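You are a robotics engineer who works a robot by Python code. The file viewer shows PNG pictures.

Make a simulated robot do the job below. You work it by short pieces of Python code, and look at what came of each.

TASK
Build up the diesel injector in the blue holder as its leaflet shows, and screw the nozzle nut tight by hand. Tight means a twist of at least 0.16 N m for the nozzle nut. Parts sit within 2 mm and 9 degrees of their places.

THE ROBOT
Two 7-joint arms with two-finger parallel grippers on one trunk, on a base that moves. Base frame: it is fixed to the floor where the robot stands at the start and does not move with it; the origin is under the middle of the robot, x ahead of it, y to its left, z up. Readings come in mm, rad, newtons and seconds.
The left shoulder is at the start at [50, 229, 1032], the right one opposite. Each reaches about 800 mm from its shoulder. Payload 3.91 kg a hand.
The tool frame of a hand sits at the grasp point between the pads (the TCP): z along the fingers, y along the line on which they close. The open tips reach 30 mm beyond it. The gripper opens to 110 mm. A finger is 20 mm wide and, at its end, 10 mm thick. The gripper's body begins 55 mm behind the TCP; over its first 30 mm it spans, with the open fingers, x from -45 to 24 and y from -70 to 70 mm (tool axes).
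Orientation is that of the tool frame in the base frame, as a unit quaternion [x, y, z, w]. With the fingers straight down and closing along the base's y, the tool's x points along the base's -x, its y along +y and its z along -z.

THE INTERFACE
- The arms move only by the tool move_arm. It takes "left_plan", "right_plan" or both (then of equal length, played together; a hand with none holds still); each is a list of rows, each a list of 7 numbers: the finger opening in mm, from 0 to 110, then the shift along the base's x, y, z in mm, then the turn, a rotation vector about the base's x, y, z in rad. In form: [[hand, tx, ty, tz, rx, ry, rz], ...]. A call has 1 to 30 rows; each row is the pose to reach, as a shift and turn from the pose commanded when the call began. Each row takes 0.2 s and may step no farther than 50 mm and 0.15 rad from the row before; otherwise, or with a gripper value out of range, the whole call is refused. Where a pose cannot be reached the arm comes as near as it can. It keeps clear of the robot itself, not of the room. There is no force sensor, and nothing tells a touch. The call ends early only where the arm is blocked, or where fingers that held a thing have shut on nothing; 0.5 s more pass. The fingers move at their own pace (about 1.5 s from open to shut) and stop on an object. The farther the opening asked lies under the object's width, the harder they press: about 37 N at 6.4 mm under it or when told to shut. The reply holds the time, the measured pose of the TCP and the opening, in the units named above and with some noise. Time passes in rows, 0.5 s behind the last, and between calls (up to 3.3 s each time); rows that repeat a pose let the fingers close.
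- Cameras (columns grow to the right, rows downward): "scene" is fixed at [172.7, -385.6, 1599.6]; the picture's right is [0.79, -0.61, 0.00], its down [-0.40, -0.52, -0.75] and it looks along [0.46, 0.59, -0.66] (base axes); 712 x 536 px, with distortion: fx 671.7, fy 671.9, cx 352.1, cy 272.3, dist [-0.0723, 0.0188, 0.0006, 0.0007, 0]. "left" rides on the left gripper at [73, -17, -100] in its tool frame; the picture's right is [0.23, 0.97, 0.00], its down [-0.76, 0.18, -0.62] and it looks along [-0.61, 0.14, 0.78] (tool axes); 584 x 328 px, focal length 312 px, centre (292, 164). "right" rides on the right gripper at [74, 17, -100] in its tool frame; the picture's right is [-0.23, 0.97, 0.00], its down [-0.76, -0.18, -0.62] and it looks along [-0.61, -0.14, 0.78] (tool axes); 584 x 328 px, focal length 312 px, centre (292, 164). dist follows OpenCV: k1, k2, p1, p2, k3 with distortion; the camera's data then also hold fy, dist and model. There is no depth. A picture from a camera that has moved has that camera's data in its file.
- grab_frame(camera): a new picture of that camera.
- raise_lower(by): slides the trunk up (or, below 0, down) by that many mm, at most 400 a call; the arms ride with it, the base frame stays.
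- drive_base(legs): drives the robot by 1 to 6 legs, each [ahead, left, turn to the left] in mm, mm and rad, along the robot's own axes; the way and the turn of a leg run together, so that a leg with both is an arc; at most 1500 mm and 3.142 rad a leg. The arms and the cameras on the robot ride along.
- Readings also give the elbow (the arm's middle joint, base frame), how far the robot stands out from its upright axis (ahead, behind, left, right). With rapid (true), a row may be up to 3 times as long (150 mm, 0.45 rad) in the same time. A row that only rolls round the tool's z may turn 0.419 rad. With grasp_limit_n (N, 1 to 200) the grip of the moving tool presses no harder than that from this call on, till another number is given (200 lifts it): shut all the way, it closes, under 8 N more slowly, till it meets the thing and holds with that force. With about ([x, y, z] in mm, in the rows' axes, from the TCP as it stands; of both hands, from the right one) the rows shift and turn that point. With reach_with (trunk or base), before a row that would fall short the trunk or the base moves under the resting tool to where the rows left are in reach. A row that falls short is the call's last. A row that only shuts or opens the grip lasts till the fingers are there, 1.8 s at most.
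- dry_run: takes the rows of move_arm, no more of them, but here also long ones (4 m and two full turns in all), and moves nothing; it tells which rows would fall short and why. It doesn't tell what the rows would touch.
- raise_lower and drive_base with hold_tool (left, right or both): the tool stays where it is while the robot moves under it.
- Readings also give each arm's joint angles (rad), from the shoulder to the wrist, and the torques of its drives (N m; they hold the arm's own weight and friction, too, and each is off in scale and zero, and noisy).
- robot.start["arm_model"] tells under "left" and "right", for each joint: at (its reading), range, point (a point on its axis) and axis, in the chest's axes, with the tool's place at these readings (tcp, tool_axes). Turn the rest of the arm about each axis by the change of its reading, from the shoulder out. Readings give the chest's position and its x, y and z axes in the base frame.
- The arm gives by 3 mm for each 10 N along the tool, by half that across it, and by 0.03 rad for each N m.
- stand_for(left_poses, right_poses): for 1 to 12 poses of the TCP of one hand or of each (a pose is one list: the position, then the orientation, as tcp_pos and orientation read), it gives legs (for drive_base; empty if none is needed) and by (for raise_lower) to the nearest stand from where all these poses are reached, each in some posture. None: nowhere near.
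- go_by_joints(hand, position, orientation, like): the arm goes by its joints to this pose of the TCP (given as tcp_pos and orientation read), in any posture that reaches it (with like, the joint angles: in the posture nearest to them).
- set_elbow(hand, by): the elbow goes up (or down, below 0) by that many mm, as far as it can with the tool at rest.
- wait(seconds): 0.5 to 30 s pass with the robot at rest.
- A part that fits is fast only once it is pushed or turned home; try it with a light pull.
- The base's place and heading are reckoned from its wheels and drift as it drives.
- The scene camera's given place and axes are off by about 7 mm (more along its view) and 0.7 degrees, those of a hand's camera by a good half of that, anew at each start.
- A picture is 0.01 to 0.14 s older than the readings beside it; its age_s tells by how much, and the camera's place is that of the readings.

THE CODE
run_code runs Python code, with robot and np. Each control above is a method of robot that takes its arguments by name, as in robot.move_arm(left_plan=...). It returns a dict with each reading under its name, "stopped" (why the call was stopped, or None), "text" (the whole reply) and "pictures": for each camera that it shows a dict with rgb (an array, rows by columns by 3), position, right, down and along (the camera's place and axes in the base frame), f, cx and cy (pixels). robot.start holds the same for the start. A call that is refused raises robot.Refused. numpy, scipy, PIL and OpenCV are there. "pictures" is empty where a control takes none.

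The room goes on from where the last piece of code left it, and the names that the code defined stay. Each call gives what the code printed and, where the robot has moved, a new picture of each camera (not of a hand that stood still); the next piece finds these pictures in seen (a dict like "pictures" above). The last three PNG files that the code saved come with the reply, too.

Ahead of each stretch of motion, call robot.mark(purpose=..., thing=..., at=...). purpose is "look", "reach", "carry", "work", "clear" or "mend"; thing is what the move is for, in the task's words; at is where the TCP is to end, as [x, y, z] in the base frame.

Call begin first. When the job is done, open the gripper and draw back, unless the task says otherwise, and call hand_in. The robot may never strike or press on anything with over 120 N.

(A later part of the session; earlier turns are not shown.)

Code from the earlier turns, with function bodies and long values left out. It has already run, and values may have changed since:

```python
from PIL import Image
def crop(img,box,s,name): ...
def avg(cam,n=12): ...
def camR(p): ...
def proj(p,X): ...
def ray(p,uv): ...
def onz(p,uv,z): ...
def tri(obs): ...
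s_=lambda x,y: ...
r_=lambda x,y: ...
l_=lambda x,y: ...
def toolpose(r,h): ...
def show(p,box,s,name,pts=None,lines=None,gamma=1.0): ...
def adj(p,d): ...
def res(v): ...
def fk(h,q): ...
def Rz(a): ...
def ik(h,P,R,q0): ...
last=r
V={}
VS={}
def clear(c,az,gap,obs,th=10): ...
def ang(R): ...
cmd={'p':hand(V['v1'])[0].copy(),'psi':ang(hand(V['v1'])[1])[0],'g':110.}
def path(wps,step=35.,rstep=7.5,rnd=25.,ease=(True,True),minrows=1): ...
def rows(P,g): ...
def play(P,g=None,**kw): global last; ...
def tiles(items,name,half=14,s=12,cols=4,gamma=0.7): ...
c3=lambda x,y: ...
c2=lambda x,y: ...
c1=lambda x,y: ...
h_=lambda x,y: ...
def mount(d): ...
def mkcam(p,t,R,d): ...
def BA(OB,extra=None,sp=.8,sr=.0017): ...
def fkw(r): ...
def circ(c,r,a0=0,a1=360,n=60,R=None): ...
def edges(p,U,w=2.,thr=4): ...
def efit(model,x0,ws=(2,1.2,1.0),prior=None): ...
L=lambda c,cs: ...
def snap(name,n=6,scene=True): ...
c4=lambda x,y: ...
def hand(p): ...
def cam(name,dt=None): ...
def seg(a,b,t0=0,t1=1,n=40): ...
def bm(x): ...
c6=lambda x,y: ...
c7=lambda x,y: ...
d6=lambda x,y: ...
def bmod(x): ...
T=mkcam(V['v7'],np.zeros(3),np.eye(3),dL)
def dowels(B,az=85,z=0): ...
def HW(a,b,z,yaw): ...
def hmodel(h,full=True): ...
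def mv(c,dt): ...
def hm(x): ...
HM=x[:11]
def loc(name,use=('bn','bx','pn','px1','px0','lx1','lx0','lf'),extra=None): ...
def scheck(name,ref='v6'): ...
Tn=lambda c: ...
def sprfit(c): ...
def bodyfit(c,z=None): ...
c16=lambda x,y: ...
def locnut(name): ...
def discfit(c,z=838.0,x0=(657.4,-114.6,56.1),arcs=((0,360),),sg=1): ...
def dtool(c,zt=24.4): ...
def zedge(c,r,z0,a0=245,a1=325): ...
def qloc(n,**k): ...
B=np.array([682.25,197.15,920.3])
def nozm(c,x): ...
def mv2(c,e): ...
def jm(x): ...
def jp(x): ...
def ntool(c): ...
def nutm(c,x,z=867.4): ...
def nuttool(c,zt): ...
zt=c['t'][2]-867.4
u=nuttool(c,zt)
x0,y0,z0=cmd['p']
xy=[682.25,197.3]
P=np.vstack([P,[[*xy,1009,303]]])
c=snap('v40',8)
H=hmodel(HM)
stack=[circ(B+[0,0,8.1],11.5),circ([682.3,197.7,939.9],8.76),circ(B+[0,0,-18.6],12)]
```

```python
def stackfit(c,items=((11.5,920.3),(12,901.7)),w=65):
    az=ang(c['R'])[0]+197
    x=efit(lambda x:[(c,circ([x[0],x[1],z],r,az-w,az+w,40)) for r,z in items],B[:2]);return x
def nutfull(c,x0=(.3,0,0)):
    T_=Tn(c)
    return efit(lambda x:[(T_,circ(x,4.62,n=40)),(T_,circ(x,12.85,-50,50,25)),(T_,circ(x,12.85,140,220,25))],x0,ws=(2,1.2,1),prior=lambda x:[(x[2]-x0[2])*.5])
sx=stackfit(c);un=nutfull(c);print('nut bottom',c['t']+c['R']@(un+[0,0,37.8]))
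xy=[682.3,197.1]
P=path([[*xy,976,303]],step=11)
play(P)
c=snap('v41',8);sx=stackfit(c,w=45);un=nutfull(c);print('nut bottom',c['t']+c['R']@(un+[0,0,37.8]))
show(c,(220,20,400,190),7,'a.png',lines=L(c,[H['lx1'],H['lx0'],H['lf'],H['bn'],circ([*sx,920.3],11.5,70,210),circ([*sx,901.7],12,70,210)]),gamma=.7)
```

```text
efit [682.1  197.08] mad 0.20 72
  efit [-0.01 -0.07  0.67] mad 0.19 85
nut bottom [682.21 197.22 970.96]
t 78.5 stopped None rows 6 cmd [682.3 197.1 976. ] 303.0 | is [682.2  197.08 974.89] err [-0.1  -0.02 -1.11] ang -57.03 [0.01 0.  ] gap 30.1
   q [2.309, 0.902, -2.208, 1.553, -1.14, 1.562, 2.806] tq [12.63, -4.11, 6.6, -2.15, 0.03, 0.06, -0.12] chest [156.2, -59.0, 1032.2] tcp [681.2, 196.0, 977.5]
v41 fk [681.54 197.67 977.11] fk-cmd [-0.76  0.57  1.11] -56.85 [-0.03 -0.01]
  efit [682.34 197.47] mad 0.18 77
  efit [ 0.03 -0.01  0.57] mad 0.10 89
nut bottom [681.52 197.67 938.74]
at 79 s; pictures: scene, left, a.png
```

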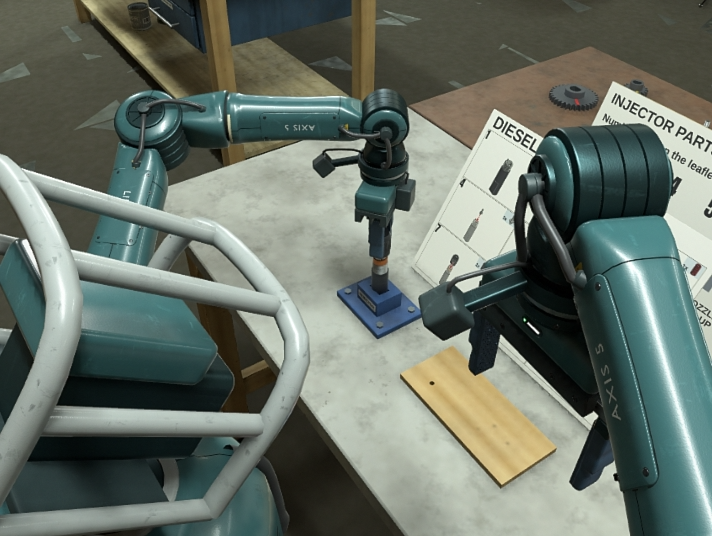

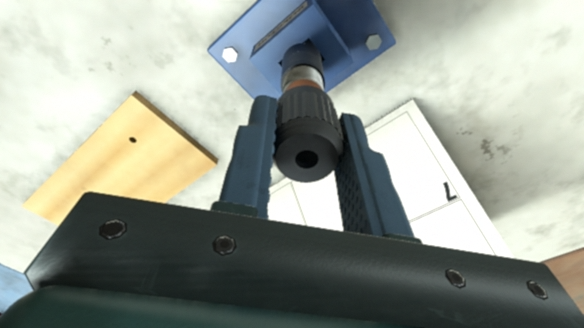

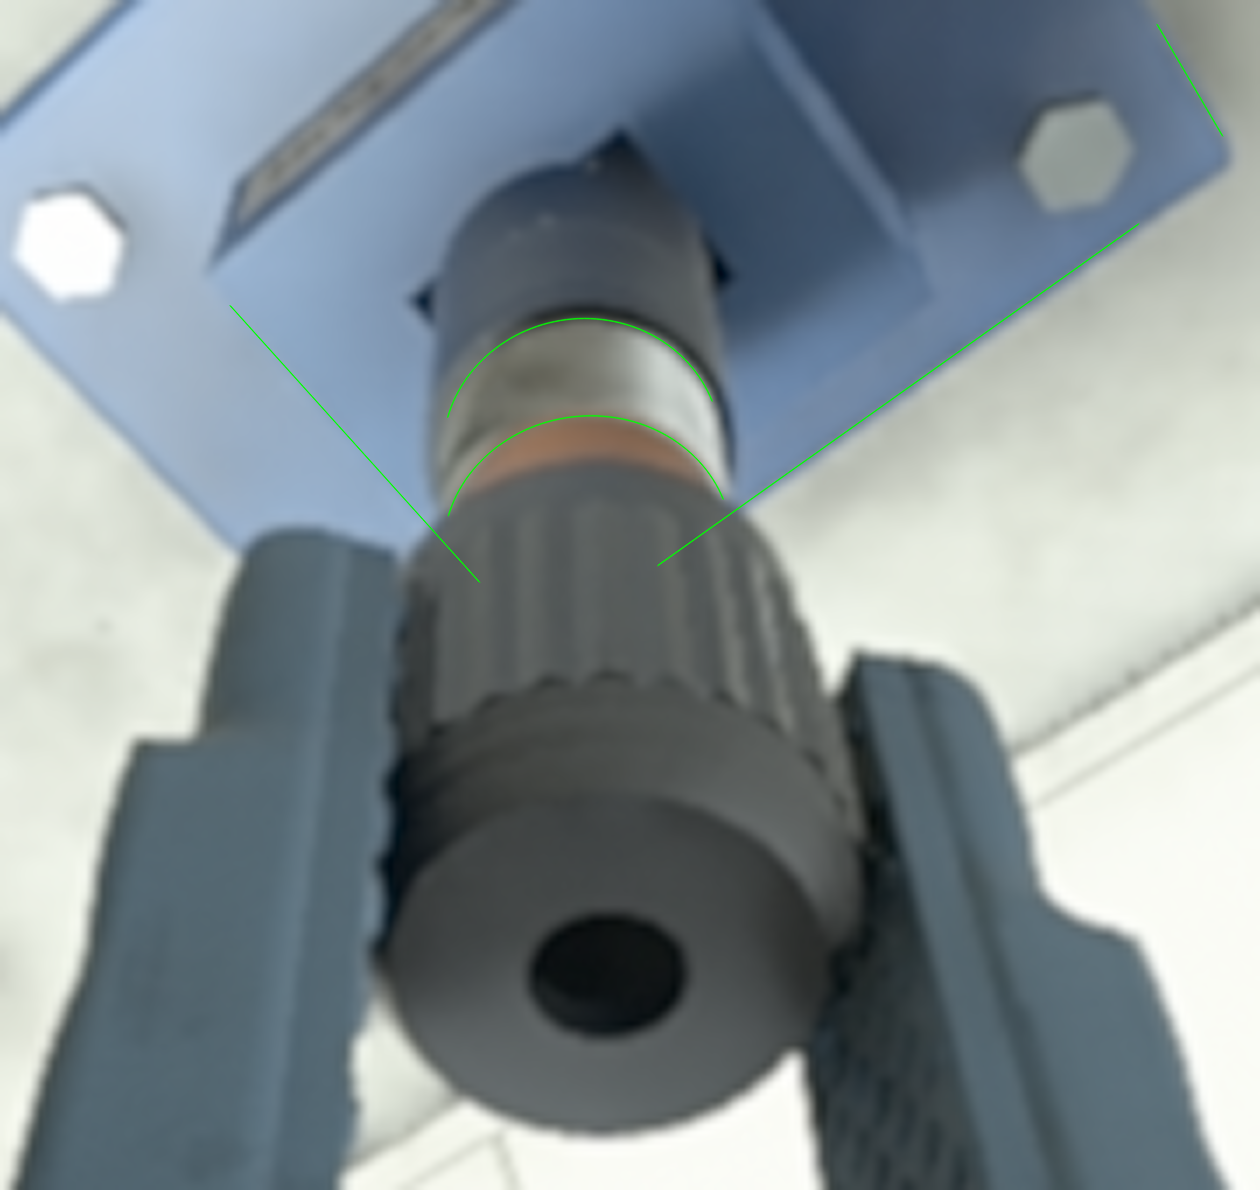

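```python
xy=[682.7,197.1]
play([[*xy,z,303] for z in (974.5,972.5,970.5,968.5,966.5,964.5,962,959.5)])
c=snap('v42',8);sx=stackfit(c,items=((12,901.7),),w=45);un=nutfull(c);print('nut bottom',c['t']+c['R']@(un+[0,0,37.8]))
show(c,(220,30,400,200),7,'a.png',lines=L(c,[H['lx1'],H['lx0'],H['lf'],H['bn'],circ([*sx,901.7],12,70,210),circ([*B[:2],967.3],1.5)]),gamma=.7)
show(VS['v42'],(355,215,410,290),12,'c.png')
```

```text
t 80.4 stopped None rows 8 cmd [682.7 197.1 959.5] 303.0 | is [682.8  196.41 958.83] err [ 0.1  -0.69 -0.67] ang -56.92 [-0.04  0.01] gap 30.1
   q [2.283, 0.909, -2.215, 1.571, -1.157, 1.527, 2.812] tq [12.24, -4.21, 6.56, -2.14, 0.06, -0.01, -0.1] chest [156.0, -59.1, 1032.2] tcp [682.7, 196.8, 960.4]
v42 fk [682.55 196.65 961.15] fk-cmd [-0.15 -0.45  1.65] -57.01 [-0.06 -0.05]
  efit [682.5  196.58] mad 0.09 40
  efit [-0.12 -0.05  0.78] mad 0.11 76
nut bottom [682.6  196.49 922.57]
at 80 s; pictures: scene, left, a.png, c.png
```

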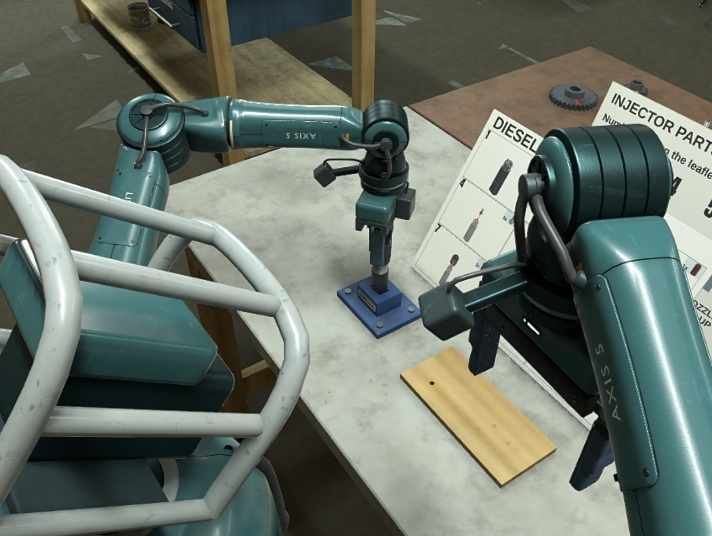

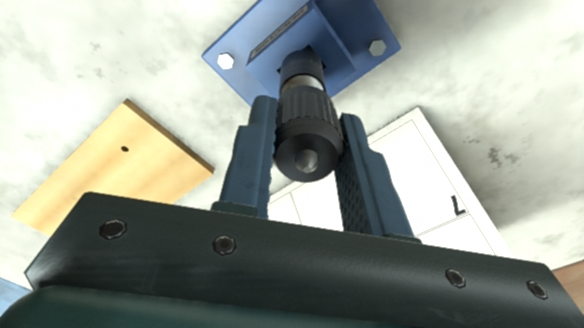

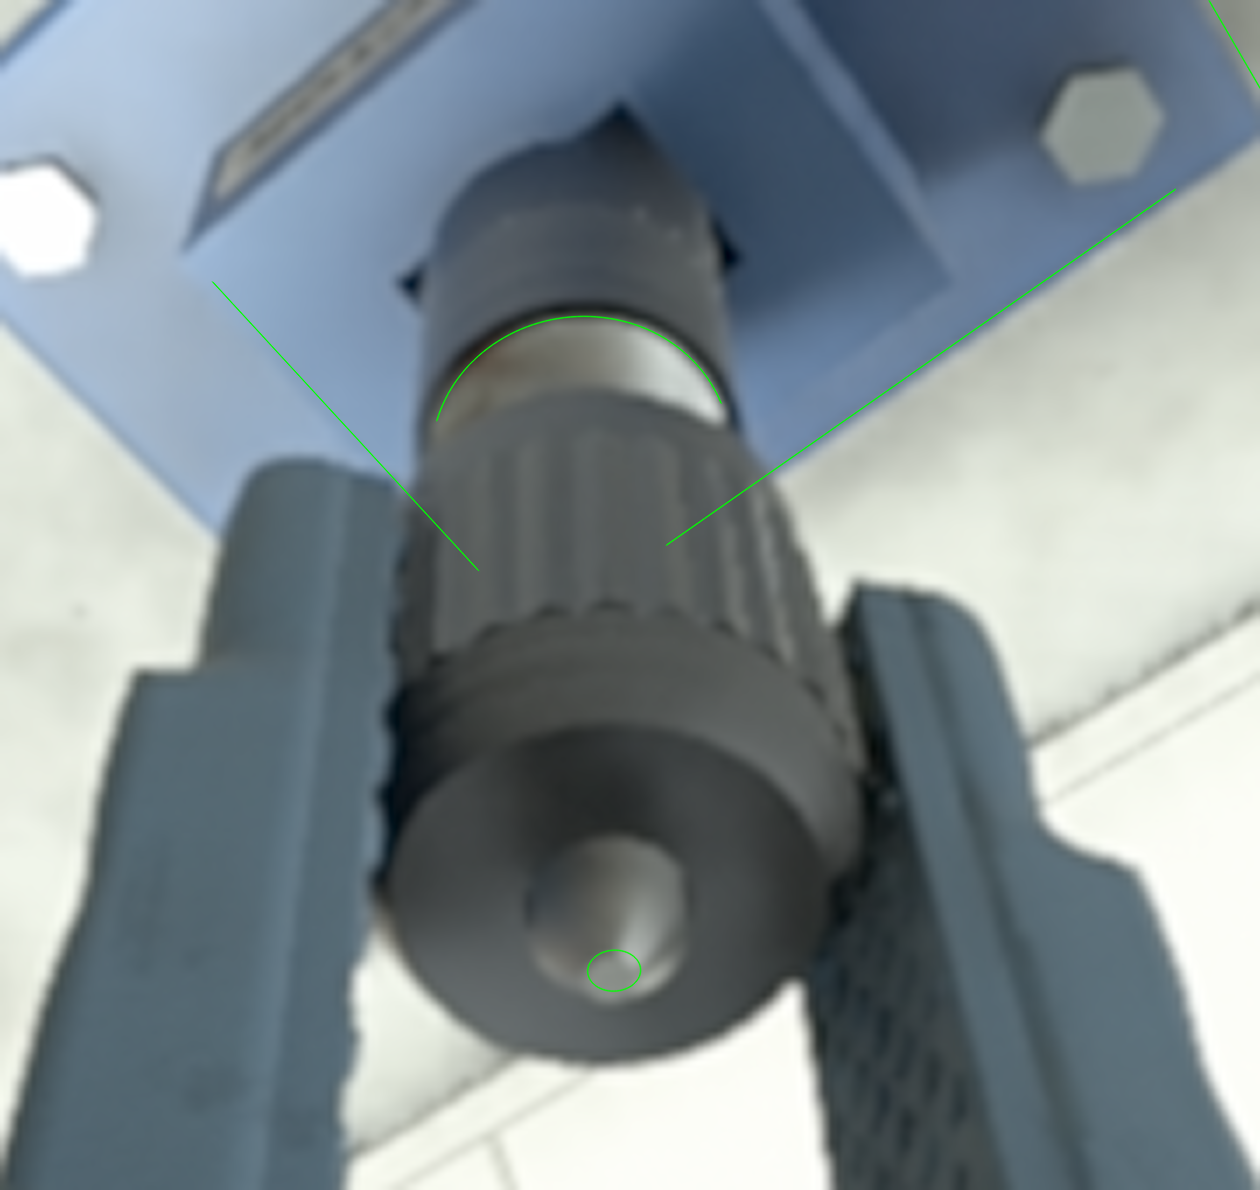

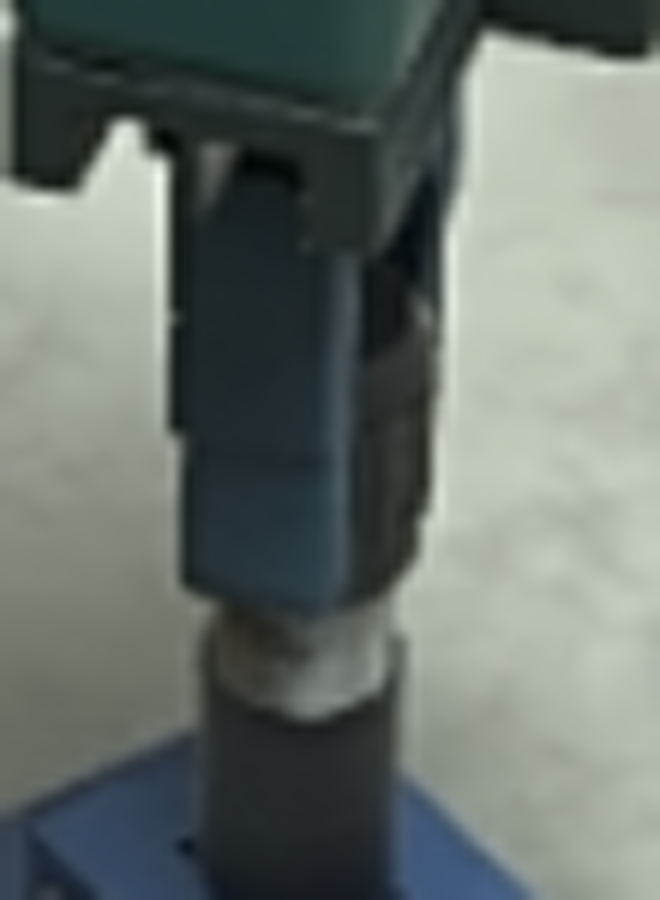

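```python
xy=[682.55,197.25]
play([[*xy,z,303] for z in (958,956,954,952.5)])
c=snap('v43',8);un=nutfull(c);print('nut bottom',c['t']+c['R']@(un+[0,0,37.8]))
show(c,(220,30,400,200),7,'a.png',lines=L(c,[H['lx1'],H['lx0'],H['lf'],H['bn'],circ([*B[:2],901.7],12,70,210),circ([*B[:2],967.3],1.5)]),gamma=.7)
```

```text
t 81.6 stopped None rows 4 cmd [682.55 197.25 952.5 ] 303.0 | is [683.51 197.33 952.23] err [ 0.96  0.08 -0.27] ang -56.98 [-0.11 -0.03] gap 30.1
   q [2.272, 0.916, -2.218, 1.581, -1.166, 1.513, 2.815] tq [11.8, -4.16, 6.2, -1.99, -0.11, 0.08, -0.06] chest [156.0, -59.2, 1032.2] tcp [681.7, 195.7, 954.0]
v43 fk [682.19 197.29 953.85] fk-cmd [-0.36  0.04  1.35] -57.01 [-0.09 -0.02]
  efit [-0.25  0.06  0.97] mad 0.11 60
nut bottom [682.4  197.05 915.08]
at 82 s; pictures: scene, left, a.png
```

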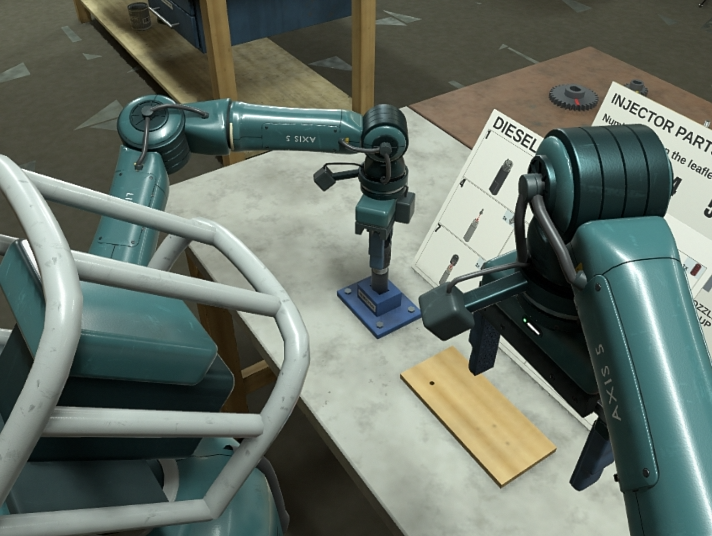

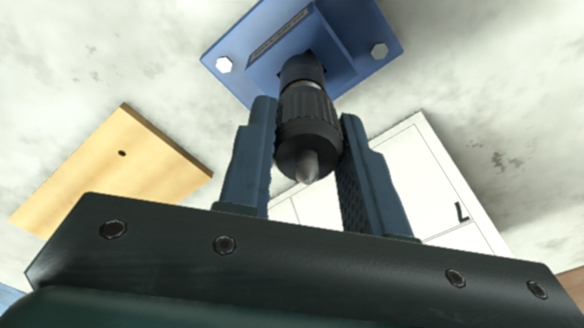

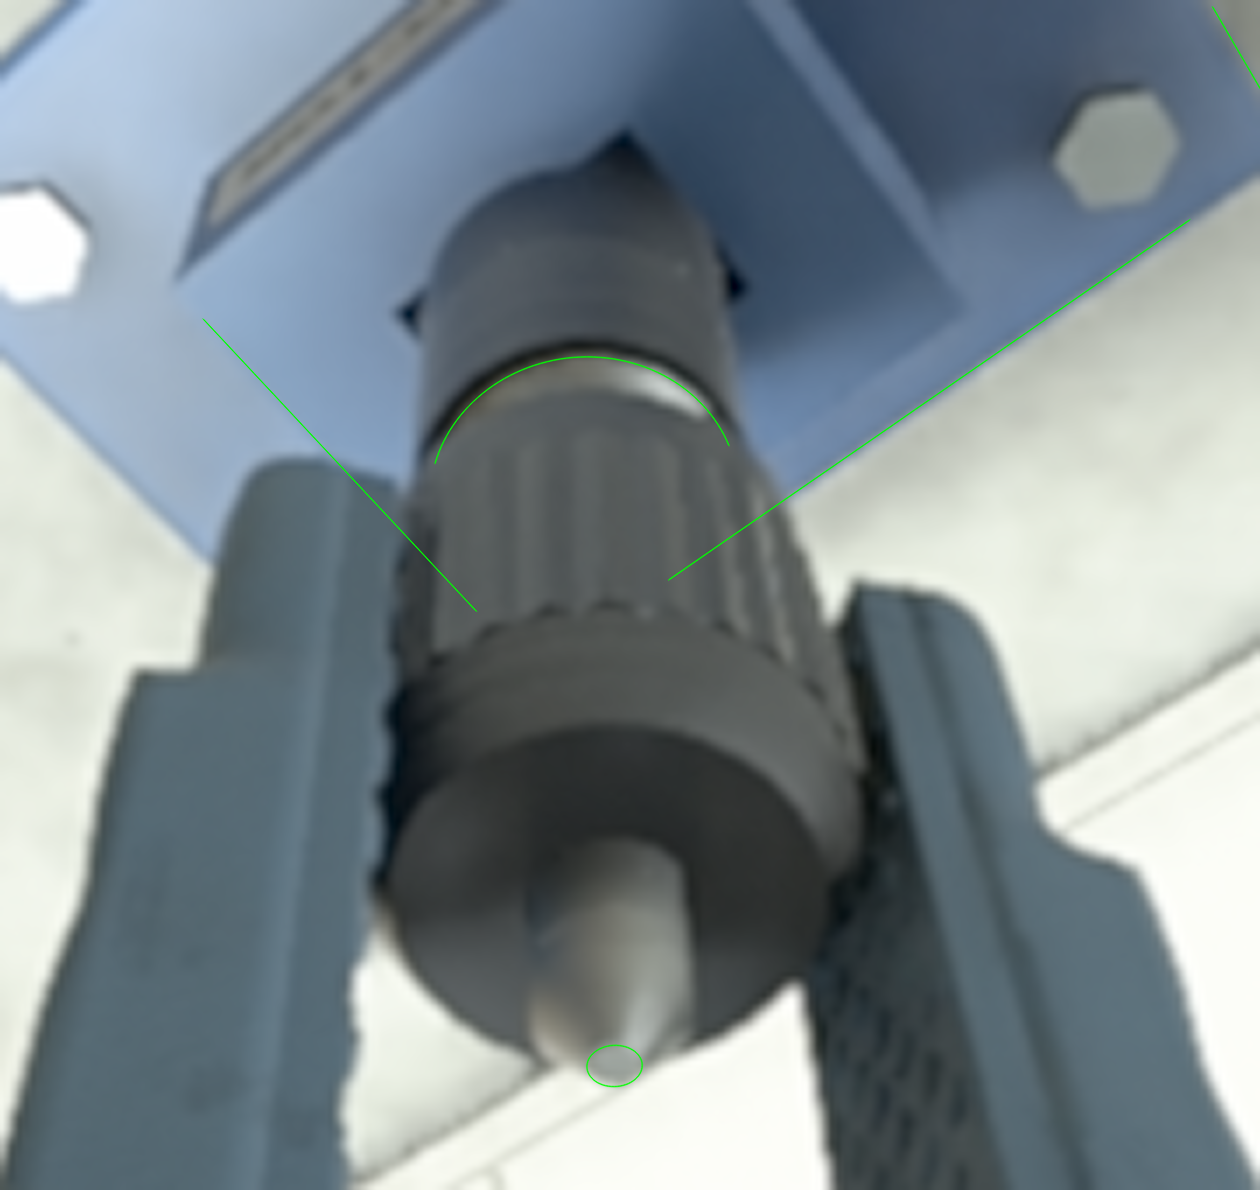

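```python
play([[*xy,z,303] for z in (950.8,949,947.3)])
c=snap('v44',8);un=nutfull(c);print('nut bottom',c['t']+c['R']@(un+[0,0,37.8]))
show(c,(220,40,400,210),7,'a.png',lines=L(c,[H['lx1'],H['lx0'],H['lf'],H['bn'],circ([*B[:2],901.7],12,70,210),circ([*B[:2],967.3],1.5)]),gamma=.7)
```

```text
t 82.4 stopped None rows 3 cmd [682.55 197.25 947.3 ] 303.0 | is [682.43 197.46 951.78] err [-0.12  0.21  4.48] ang -57.08 [-0.09 -0.1 ] gap 30.1
   q [2.267, 0.916, -2.218, 1.583, -1.169, 1.51, 2.817] tq [8.79, -4.27, 4.85, -1.2, 0.04, -0.17, -0.09] chest [155.0, -59.7, 1031.8] tcp [682.6, 196.6, 952.5]
v44 fk [682.15 197.07 951.45] fk-cmd [-0.4  -0.18  4.15] -57.01 [-0.    0.06]
  efit [-0.1   0.08  0.84] mad 0.12 64
nut bottom [682.26 197.01 912.82]
at 82 s; pictures: scene, a.png
```

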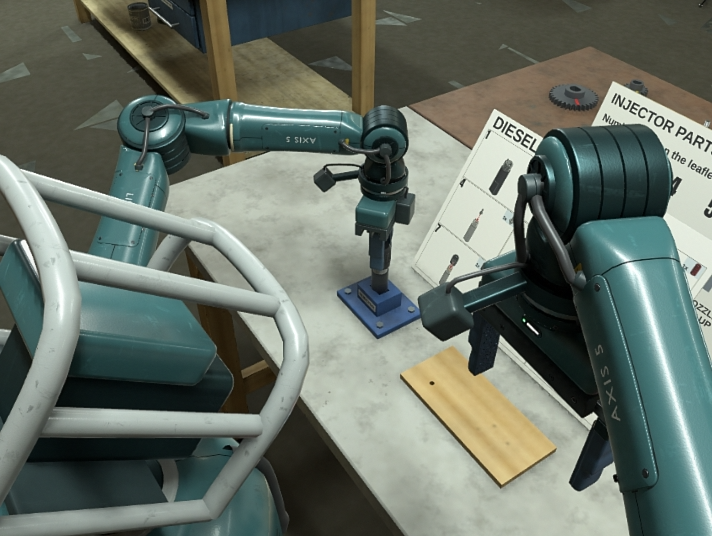

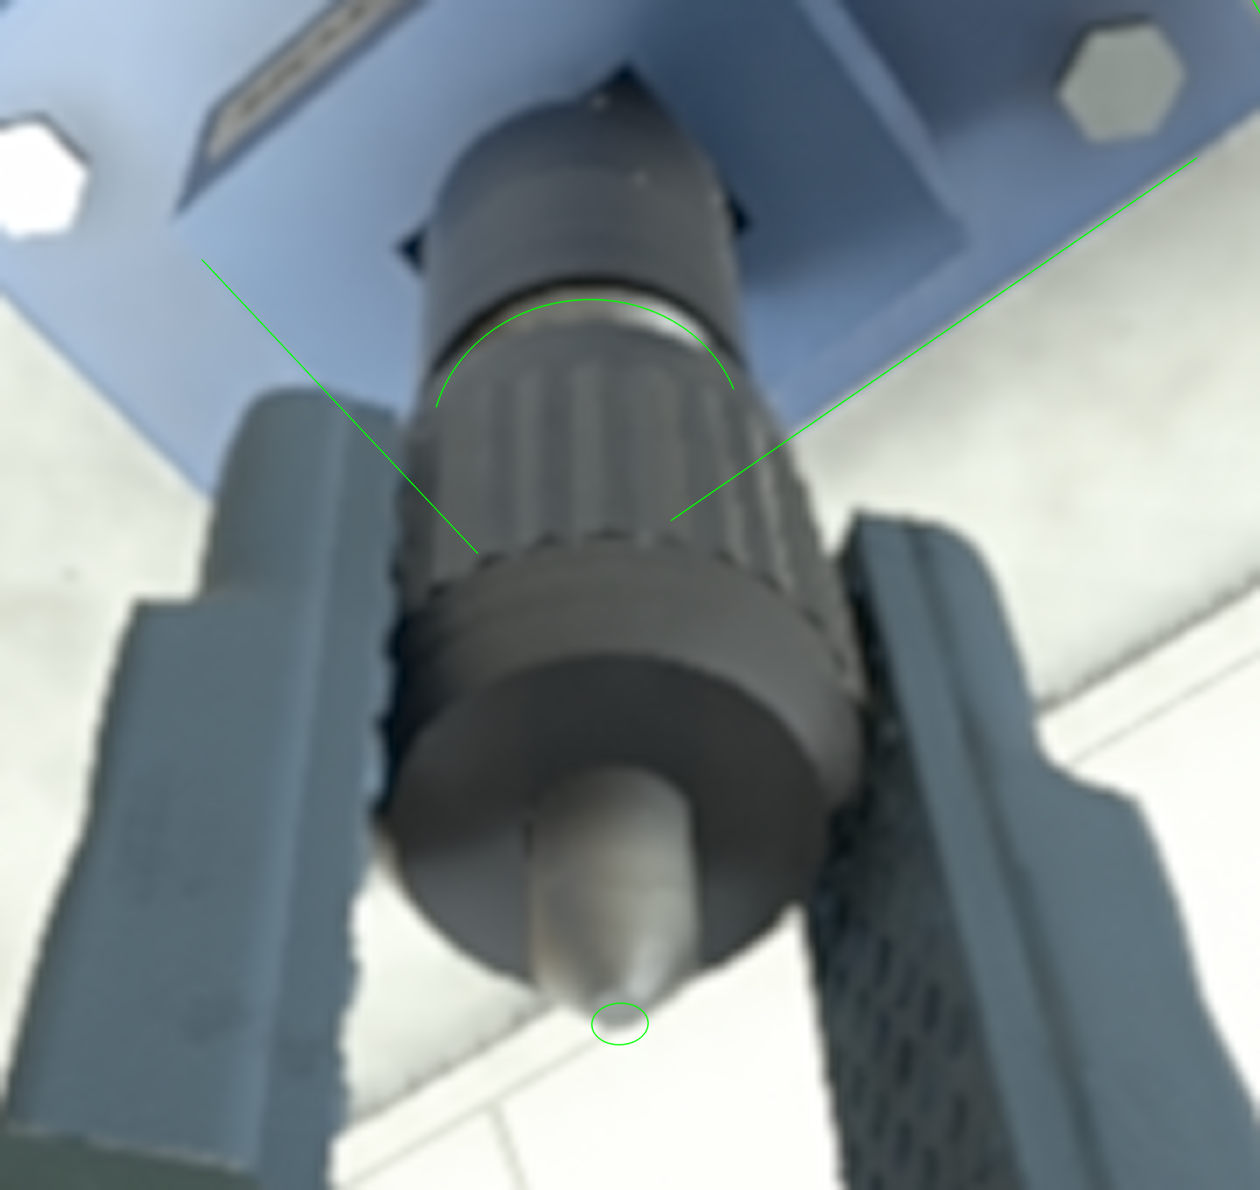

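```python
robot.mark(purpose="work",thing="nozzle nut (part 7)",at=[*xy,950])
def roll(ps,z=None,rate=18.,g=None,**kw):
    P=path([[cmd['p'][0],cmd['p'][1],cmd['p'][2] if z is None else z,ps]],rstep=rate)
    return play(P,g,**kw)
def tipz(c):
    # height of the nozzle's tip over the nut's top, from the tip's outline in the hand picture
    return None
roll(140,rate=15)
c=snap('v45',8);un=nutfull(c);print('nut bottom',c['t']+c['R']@(un+[0,0,37.8]))
def nutpic(names,fn='a.png'):
    Image.fromarray(np.hstack([show(V[n],(265,65,350,205),6,None,lines=L(T,[circ([0,0,z],1.5,n=20) for z in(-15,-20)]+[circ([0,0,.7],12.85,-50,50)]),gamma=.7) for n in names])).save(fn)
nutpic(['v44','v45'])
```

```text
t 85.4 stopped None rows 13 cmd [682.55 197.25 947.3 ] 140.0 | is [682.85 197.56 950.7 ] err [0.3  0.31 3.4 ] ang 140.17 [0.12 0.11] gap 30.0
   q [2.093, 0.974, -1.96, 1.585, -1.286, 1.621, 0.016] tq [10.1, -3.03, 5.65, -0.59, 0.01, -0.04, -0.16] chest [155.1, -59.7, 1032.3] tcp [682.8, 195.2, 951.7]
v45 fk [682.17 196.91 950.45] fk-cmd [-0.38 -0.34  3.15] 140.1 [0.06 0.05]
  efit [-0.34  0.21  1.23] mad 0.11 72
nut bottom [681.73 197.02 911.42]
at 85 s; pictures: scene, left, a.png
```

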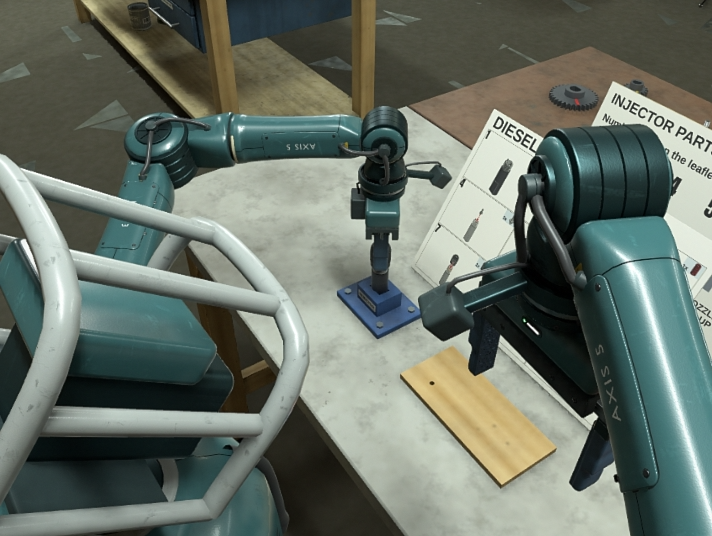

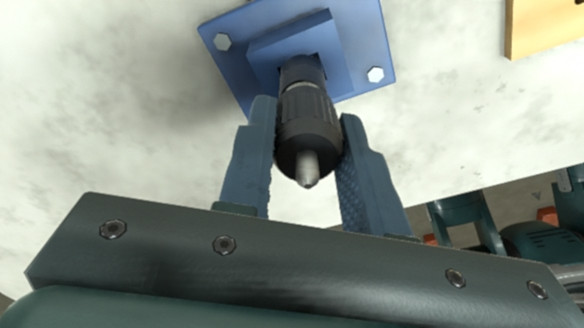

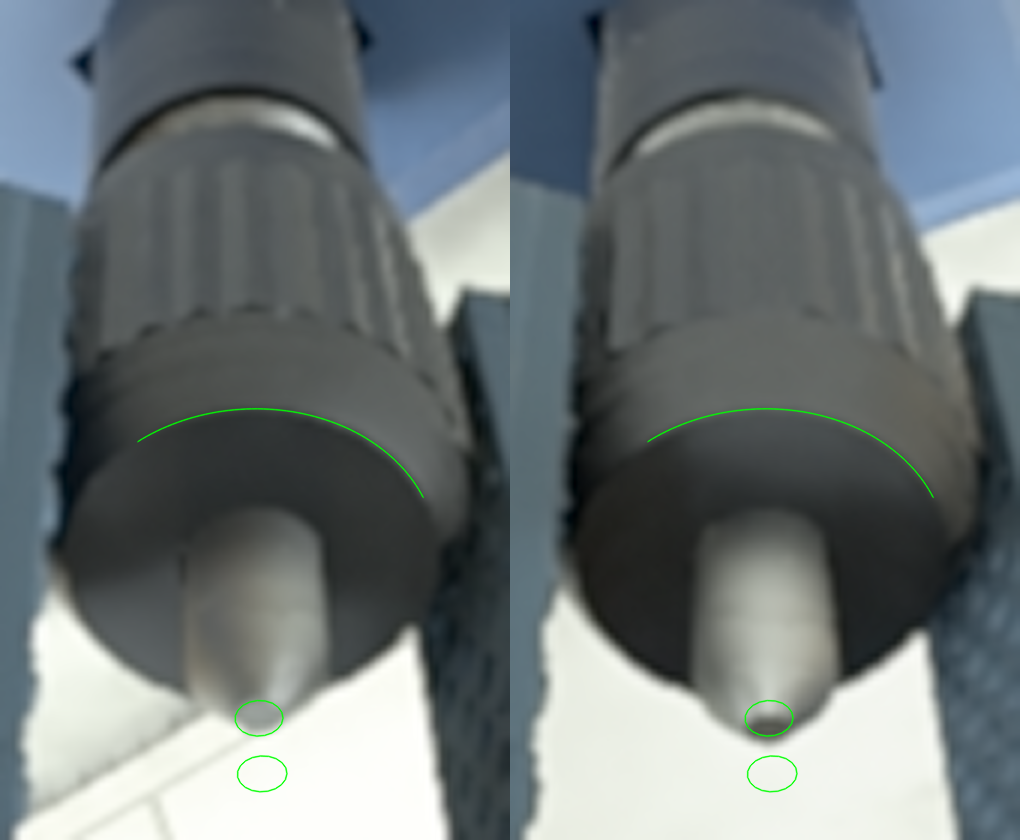

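```python
print(last['left_elbow'])
P=path([[*cmd['p'],-25]],rstep=18);d=robot.dry_run(left_plan=rows(P,0));print(d['text'],{k:v for k,v in d.items() if k not in('text','pictures')})
play(P);print(last['left_elbow'])
c=snap('v46',8);un=nutfull(c);print('nut bottom',c['t']+c['R']@(un+[0,0,37.8]))
nutpic(['v44','v45','v46'])
```

```text
[442.3, 375.4, 1121.4]
every row is in reach {'stopped': None, 'every row is in reach': ''}
t 88.3 stopped None rows 12 cmd [682.55 197.25 947.3 ] -25.0 | is [682.93 196.15 949.15] err [ 0.38 -1.1   1.85] ang -25.15 [-0.2  -0.15] gap 30.0
   q [1.984, 0.995, -1.806, 1.583, -1.346, 1.681, -2.855] tq [10.17, -2.11, 5.51, -1.3, -0.31, 0.01, -0.18] chest [155.0, -59.8, 1031.9] tcp [683.8, 197.1, 950.8]
[446.7, 379.0, 1102.0]
v46 fk [682.6  197.47 950.11] fk-cmd [0.05 0.22 2.81] -25.14 [-0.13  0.  ]
  efit [-0.32  0.18  1.19] mad 0.20 59
nut bottom [683.   197.39 911.12]
at 88 s; pictures: scene, left, a.png
```

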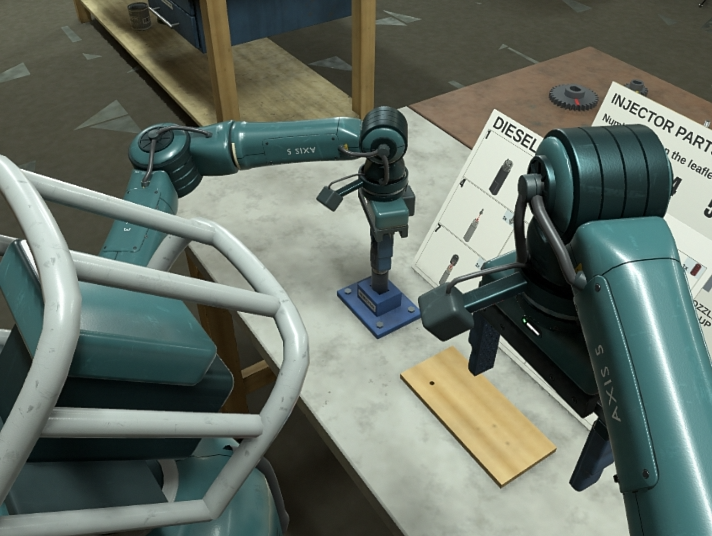

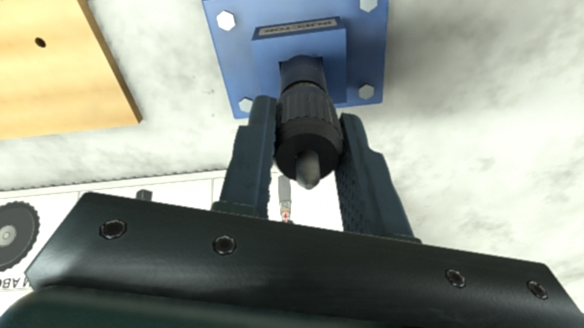

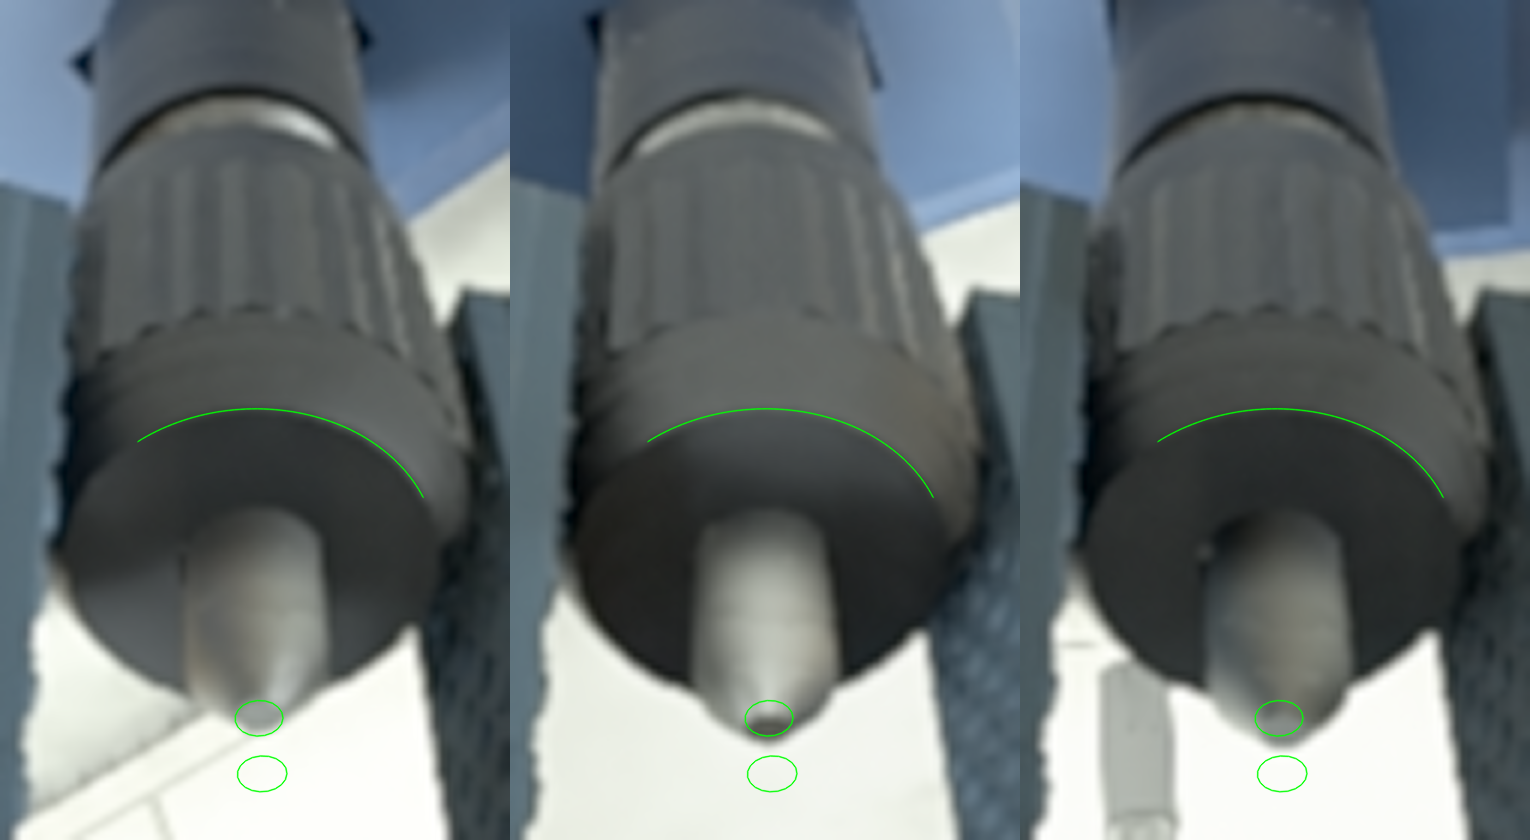

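```python
def regrip(ps,z,lim=20):
    robot.mark(purpose="reach",thing="nozzle nut (part 7)",at=[*xy,z])
    ps0=cmd['psi'];sv=dict(cmd);cmd['p']=np.array([*xy,z],float);P=path([[*xy,z,ps]],rstep=23);cmd.update(sv)
    P=np.vstack([[[*xy,z,ps0]],P,P[-1:]])
    play(P,[41]*(len(P)-1)+[0],grasp_limit_n=lim)
xy=[682.5,197.25]
regrip(303,949.0)
c=snap('v47',8);un=nutfull(c,(0,0,0));print('nut bottom',c['t']+c['R']@(un+[0,0,37.8]))
nutpic(['v44','v46','v47'])
```

```text
t 93.1 stopped None rows 19 cmd [682.5  197.25 949.  ] 303.0 | is [682.6  196.3  950.76] err [ 0.1  -0.95  1.76] ang -56.74 [-0.2  -0.19] gap 30.1
   q [2.272, 0.918, -2.229, 1.588, -1.168, 1.501, 2.819] tq [12.41, -4.46, 6.11, -1.67, -0.05, 0.05, -0.05] chest [155.4, -59.6, 1031.8] tcp [683.4, 197.6, 950.4]
v47 fk [681.76 197.86 949.65] fk-cmd [-0.74  0.61  0.65] -56.82 [-0.06 -0.03]
  efit [-0.92  0.07  0.54] mad 0.19 54
nut bottom [682.75 196.75 910.99]
at 93 s; pictures: scene, left, a.png
```

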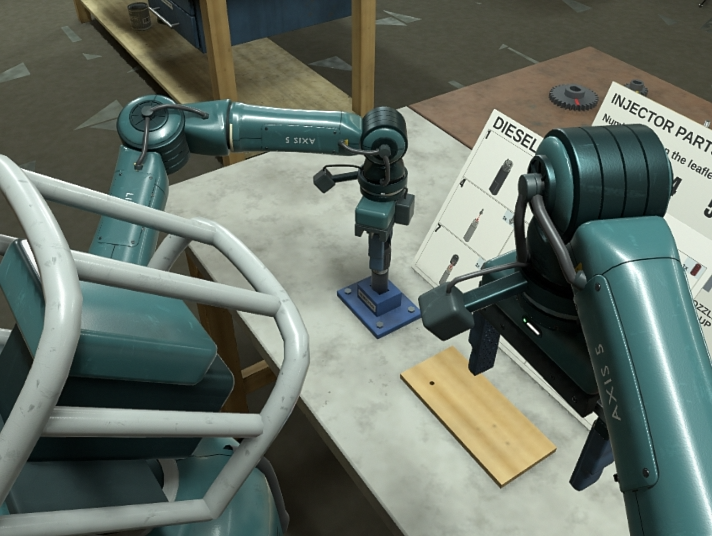

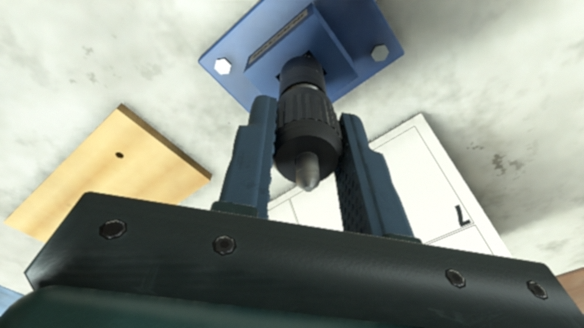

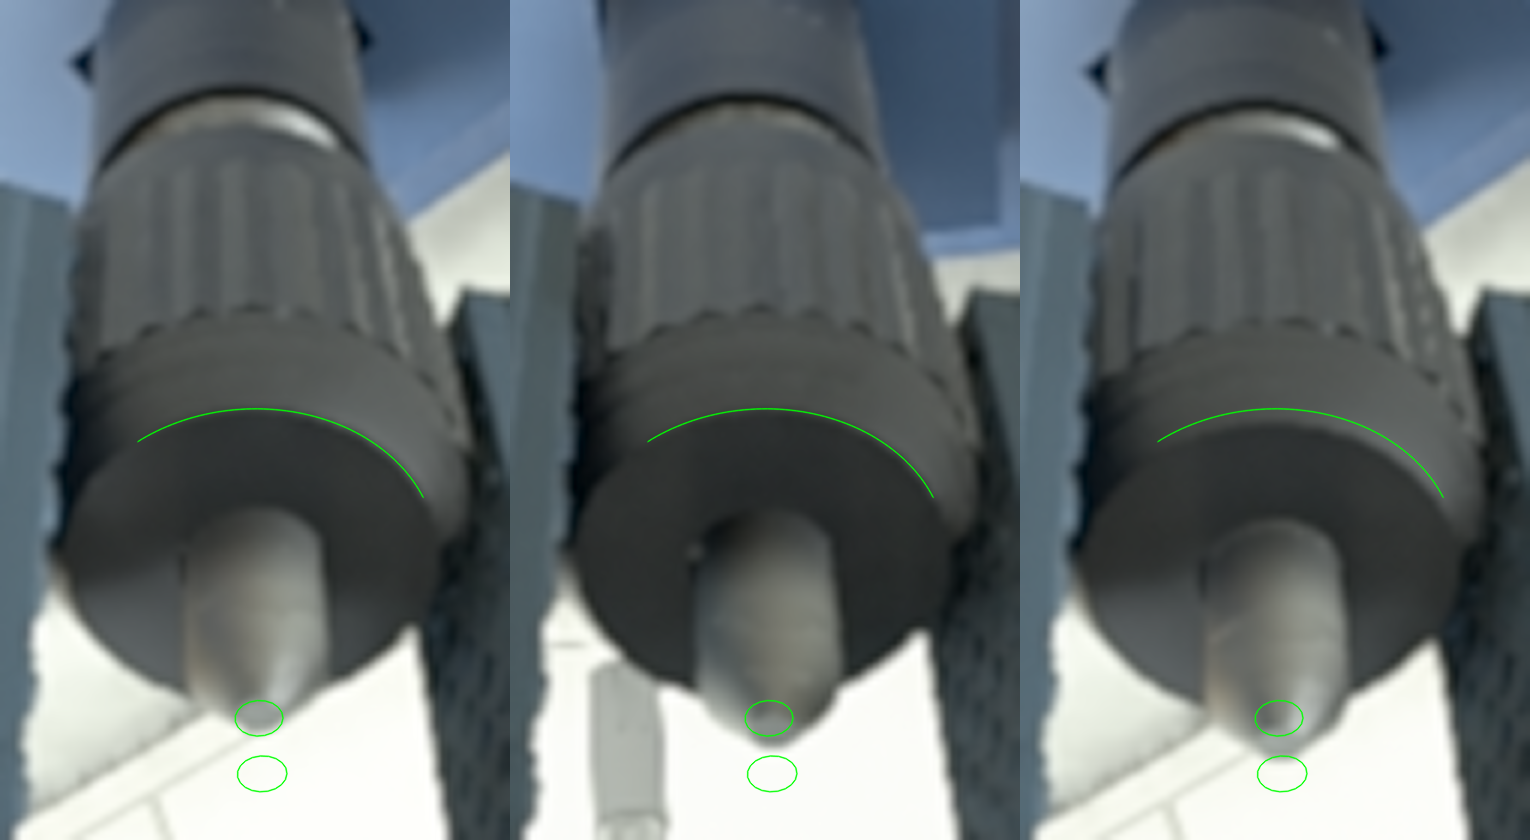

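```python
robot.mark(purpose="work",thing="nozzle nut (part 7)",at=[*xy,948.3])
def screw(ps,z,rate=18.):
    try: return play(path([[*xy,z,ps]],rstep=rate))
    except robot.Refused as e:
        print('refused',e)
        p1=cmd['psi']-6;sv=dict(cmd);cmd['p']=np.array([*xy,z],float);cmd['psi']=p1;P=path([[*xy,z,ps]],rstep=rate,ease=(False,True));cmd.update(sv)
        return play(np.vstack([[[*xy,z,p1]],P]))
screw(140,947.2);c=snap('v48',8);names=['v47','v48']
if last['left_joint torques'][6]>-0.27:
    screw(-25,946.3);c=snap('v49',8);names.append('v49')
nutpic(names)
```

```text
t 95.9 stopped None rows 12 cmd [682.5  197.25 947.2 ] 140.0 | is [682.91 197.27 950.06] err [0.41 0.02 2.86] ang 139.99 [-0.17  0.14] gap 30.0
   q [2.112, 0.97, -1.991, 1.58, -1.271, 1.606, 0.005] tq [11.46, -2.22, 5.59, -1.67, -0.58, 0.05, -0.1] chest [155.1, -59.8, 1031.8] tcp [682.9, 195.8, 949.6]
v48 fk [682.99 197.72 949.79] fk-cmd [0.49 0.47 2.59] 140.02 [-0.19  0.12]
t 98.6 stopped None rows 12 cmd [682.5  197.25 946.3 ] -25.0 | is [682.81 197.28 948.75] err [0.31 0.03 2.45] ang -25.07 [-0.29  0.1 ] gap 30.0
   q [1.983, 0.998, -1.806, 1.585, -1.346, 1.679, -2.854] tq [10.95, -1.91, 5.71, -1.41, -0.43, 0.16, -0.14] chest [155.1, -59.8, 1031.6] tcp [682.8, 197.1, 949.3]
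v49 fk [682.3  197.96 949.43] fk-cmd [-0.2   0.71  3.13] -25.04 [-0.24 -0.01]
at 99 s; pictures: scene, left, a.png
```

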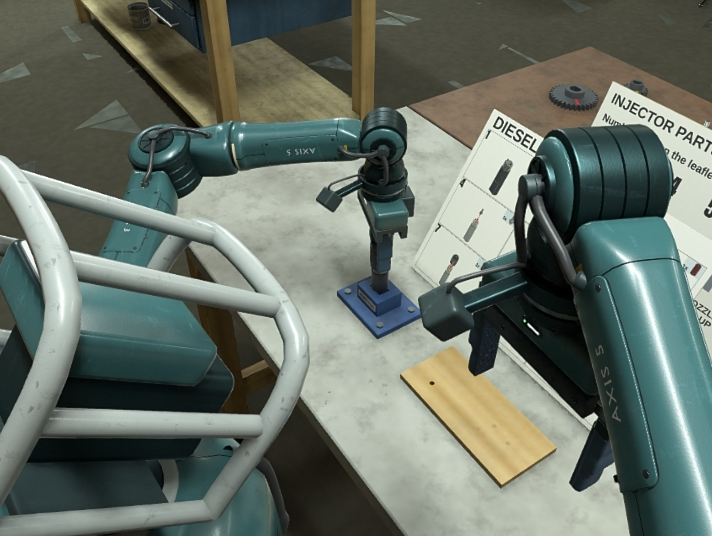

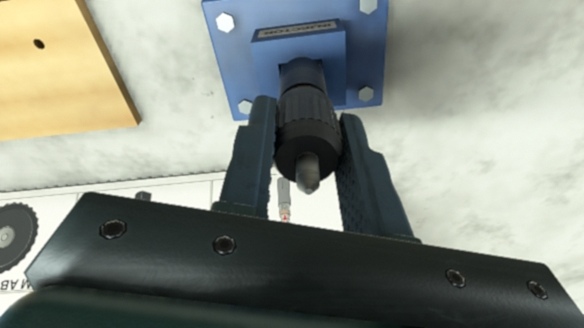

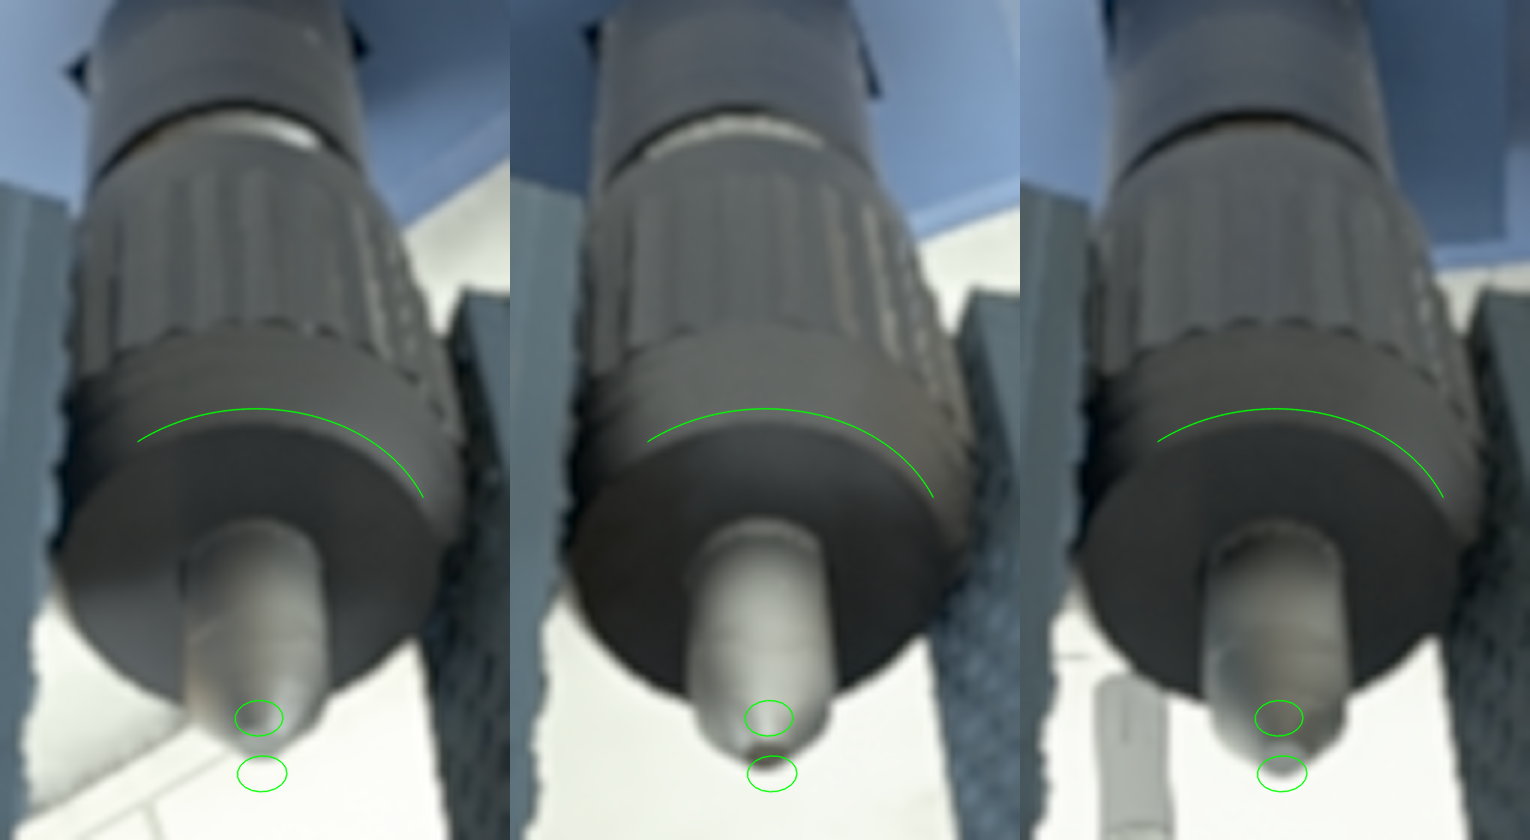

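```python
xy=[682.65,197.05]
regrip(303,948.3)
c=snap('v50',8);un=nutfull(c,(0,0,0))
robot.mark(purpose="work",thing="nozzle nut (part 7)",at=[*xy,947.6])
xy=[682.45,197.15]
screw(170,946.7);c=snap('v51',8)
nutpic(['v49','v50','v51'])
```

```text
t 103.3 stopped None rows 19 cmd [682.65 197.05 948.3 ] 303.0 | is [683.44 195.75 948.9 ] err [ 0.79 -1.3   0.6 ] ang -56.9 [-0.14 -0.18] gap 30.3
   q [2.251, 0.923, -2.201, 1.587, -1.182, 1.51, 2.824] tq [12.33, -4.17, 6.08, -1.8, -0.02, 0.07, -0.07] chest [155.3, -59.6, 1032.0] tcp [682.5, 195.5, 948.8]
v50 fk [682.47 196.77 948.64] fk-cmd [-0.18 -0.28  0.34] -56.93 [-0.06 -0.08]
  efit [0.27 0.17 0.89] mad 0.09 54
t 105.8 stopped None rows 10 cmd [682.45 197.15 946.7 ] 170.0 | is [682.73 197.28 947.1 ] err [0.28 0.13 0.4 ] ang 169.84 [-0.07  0.07] gap 30.0
   q [2.114, 0.972, -1.997, 1.588, -1.272, 1.602, 0.531] tq [10.81, -2.93, 5.89, -1.01, -0.09, -0.02, -0.16] chest [155.9, -60.5, 1032.7] tcp [682.5, 196.9, 947.8]
v51 fk [681.68 197.59 948.01] fk-cmd [-0.77  0.44  1.31] 169.92 [-0.06  0.16]
at 106 s; pictures: scene, left, a.png
```

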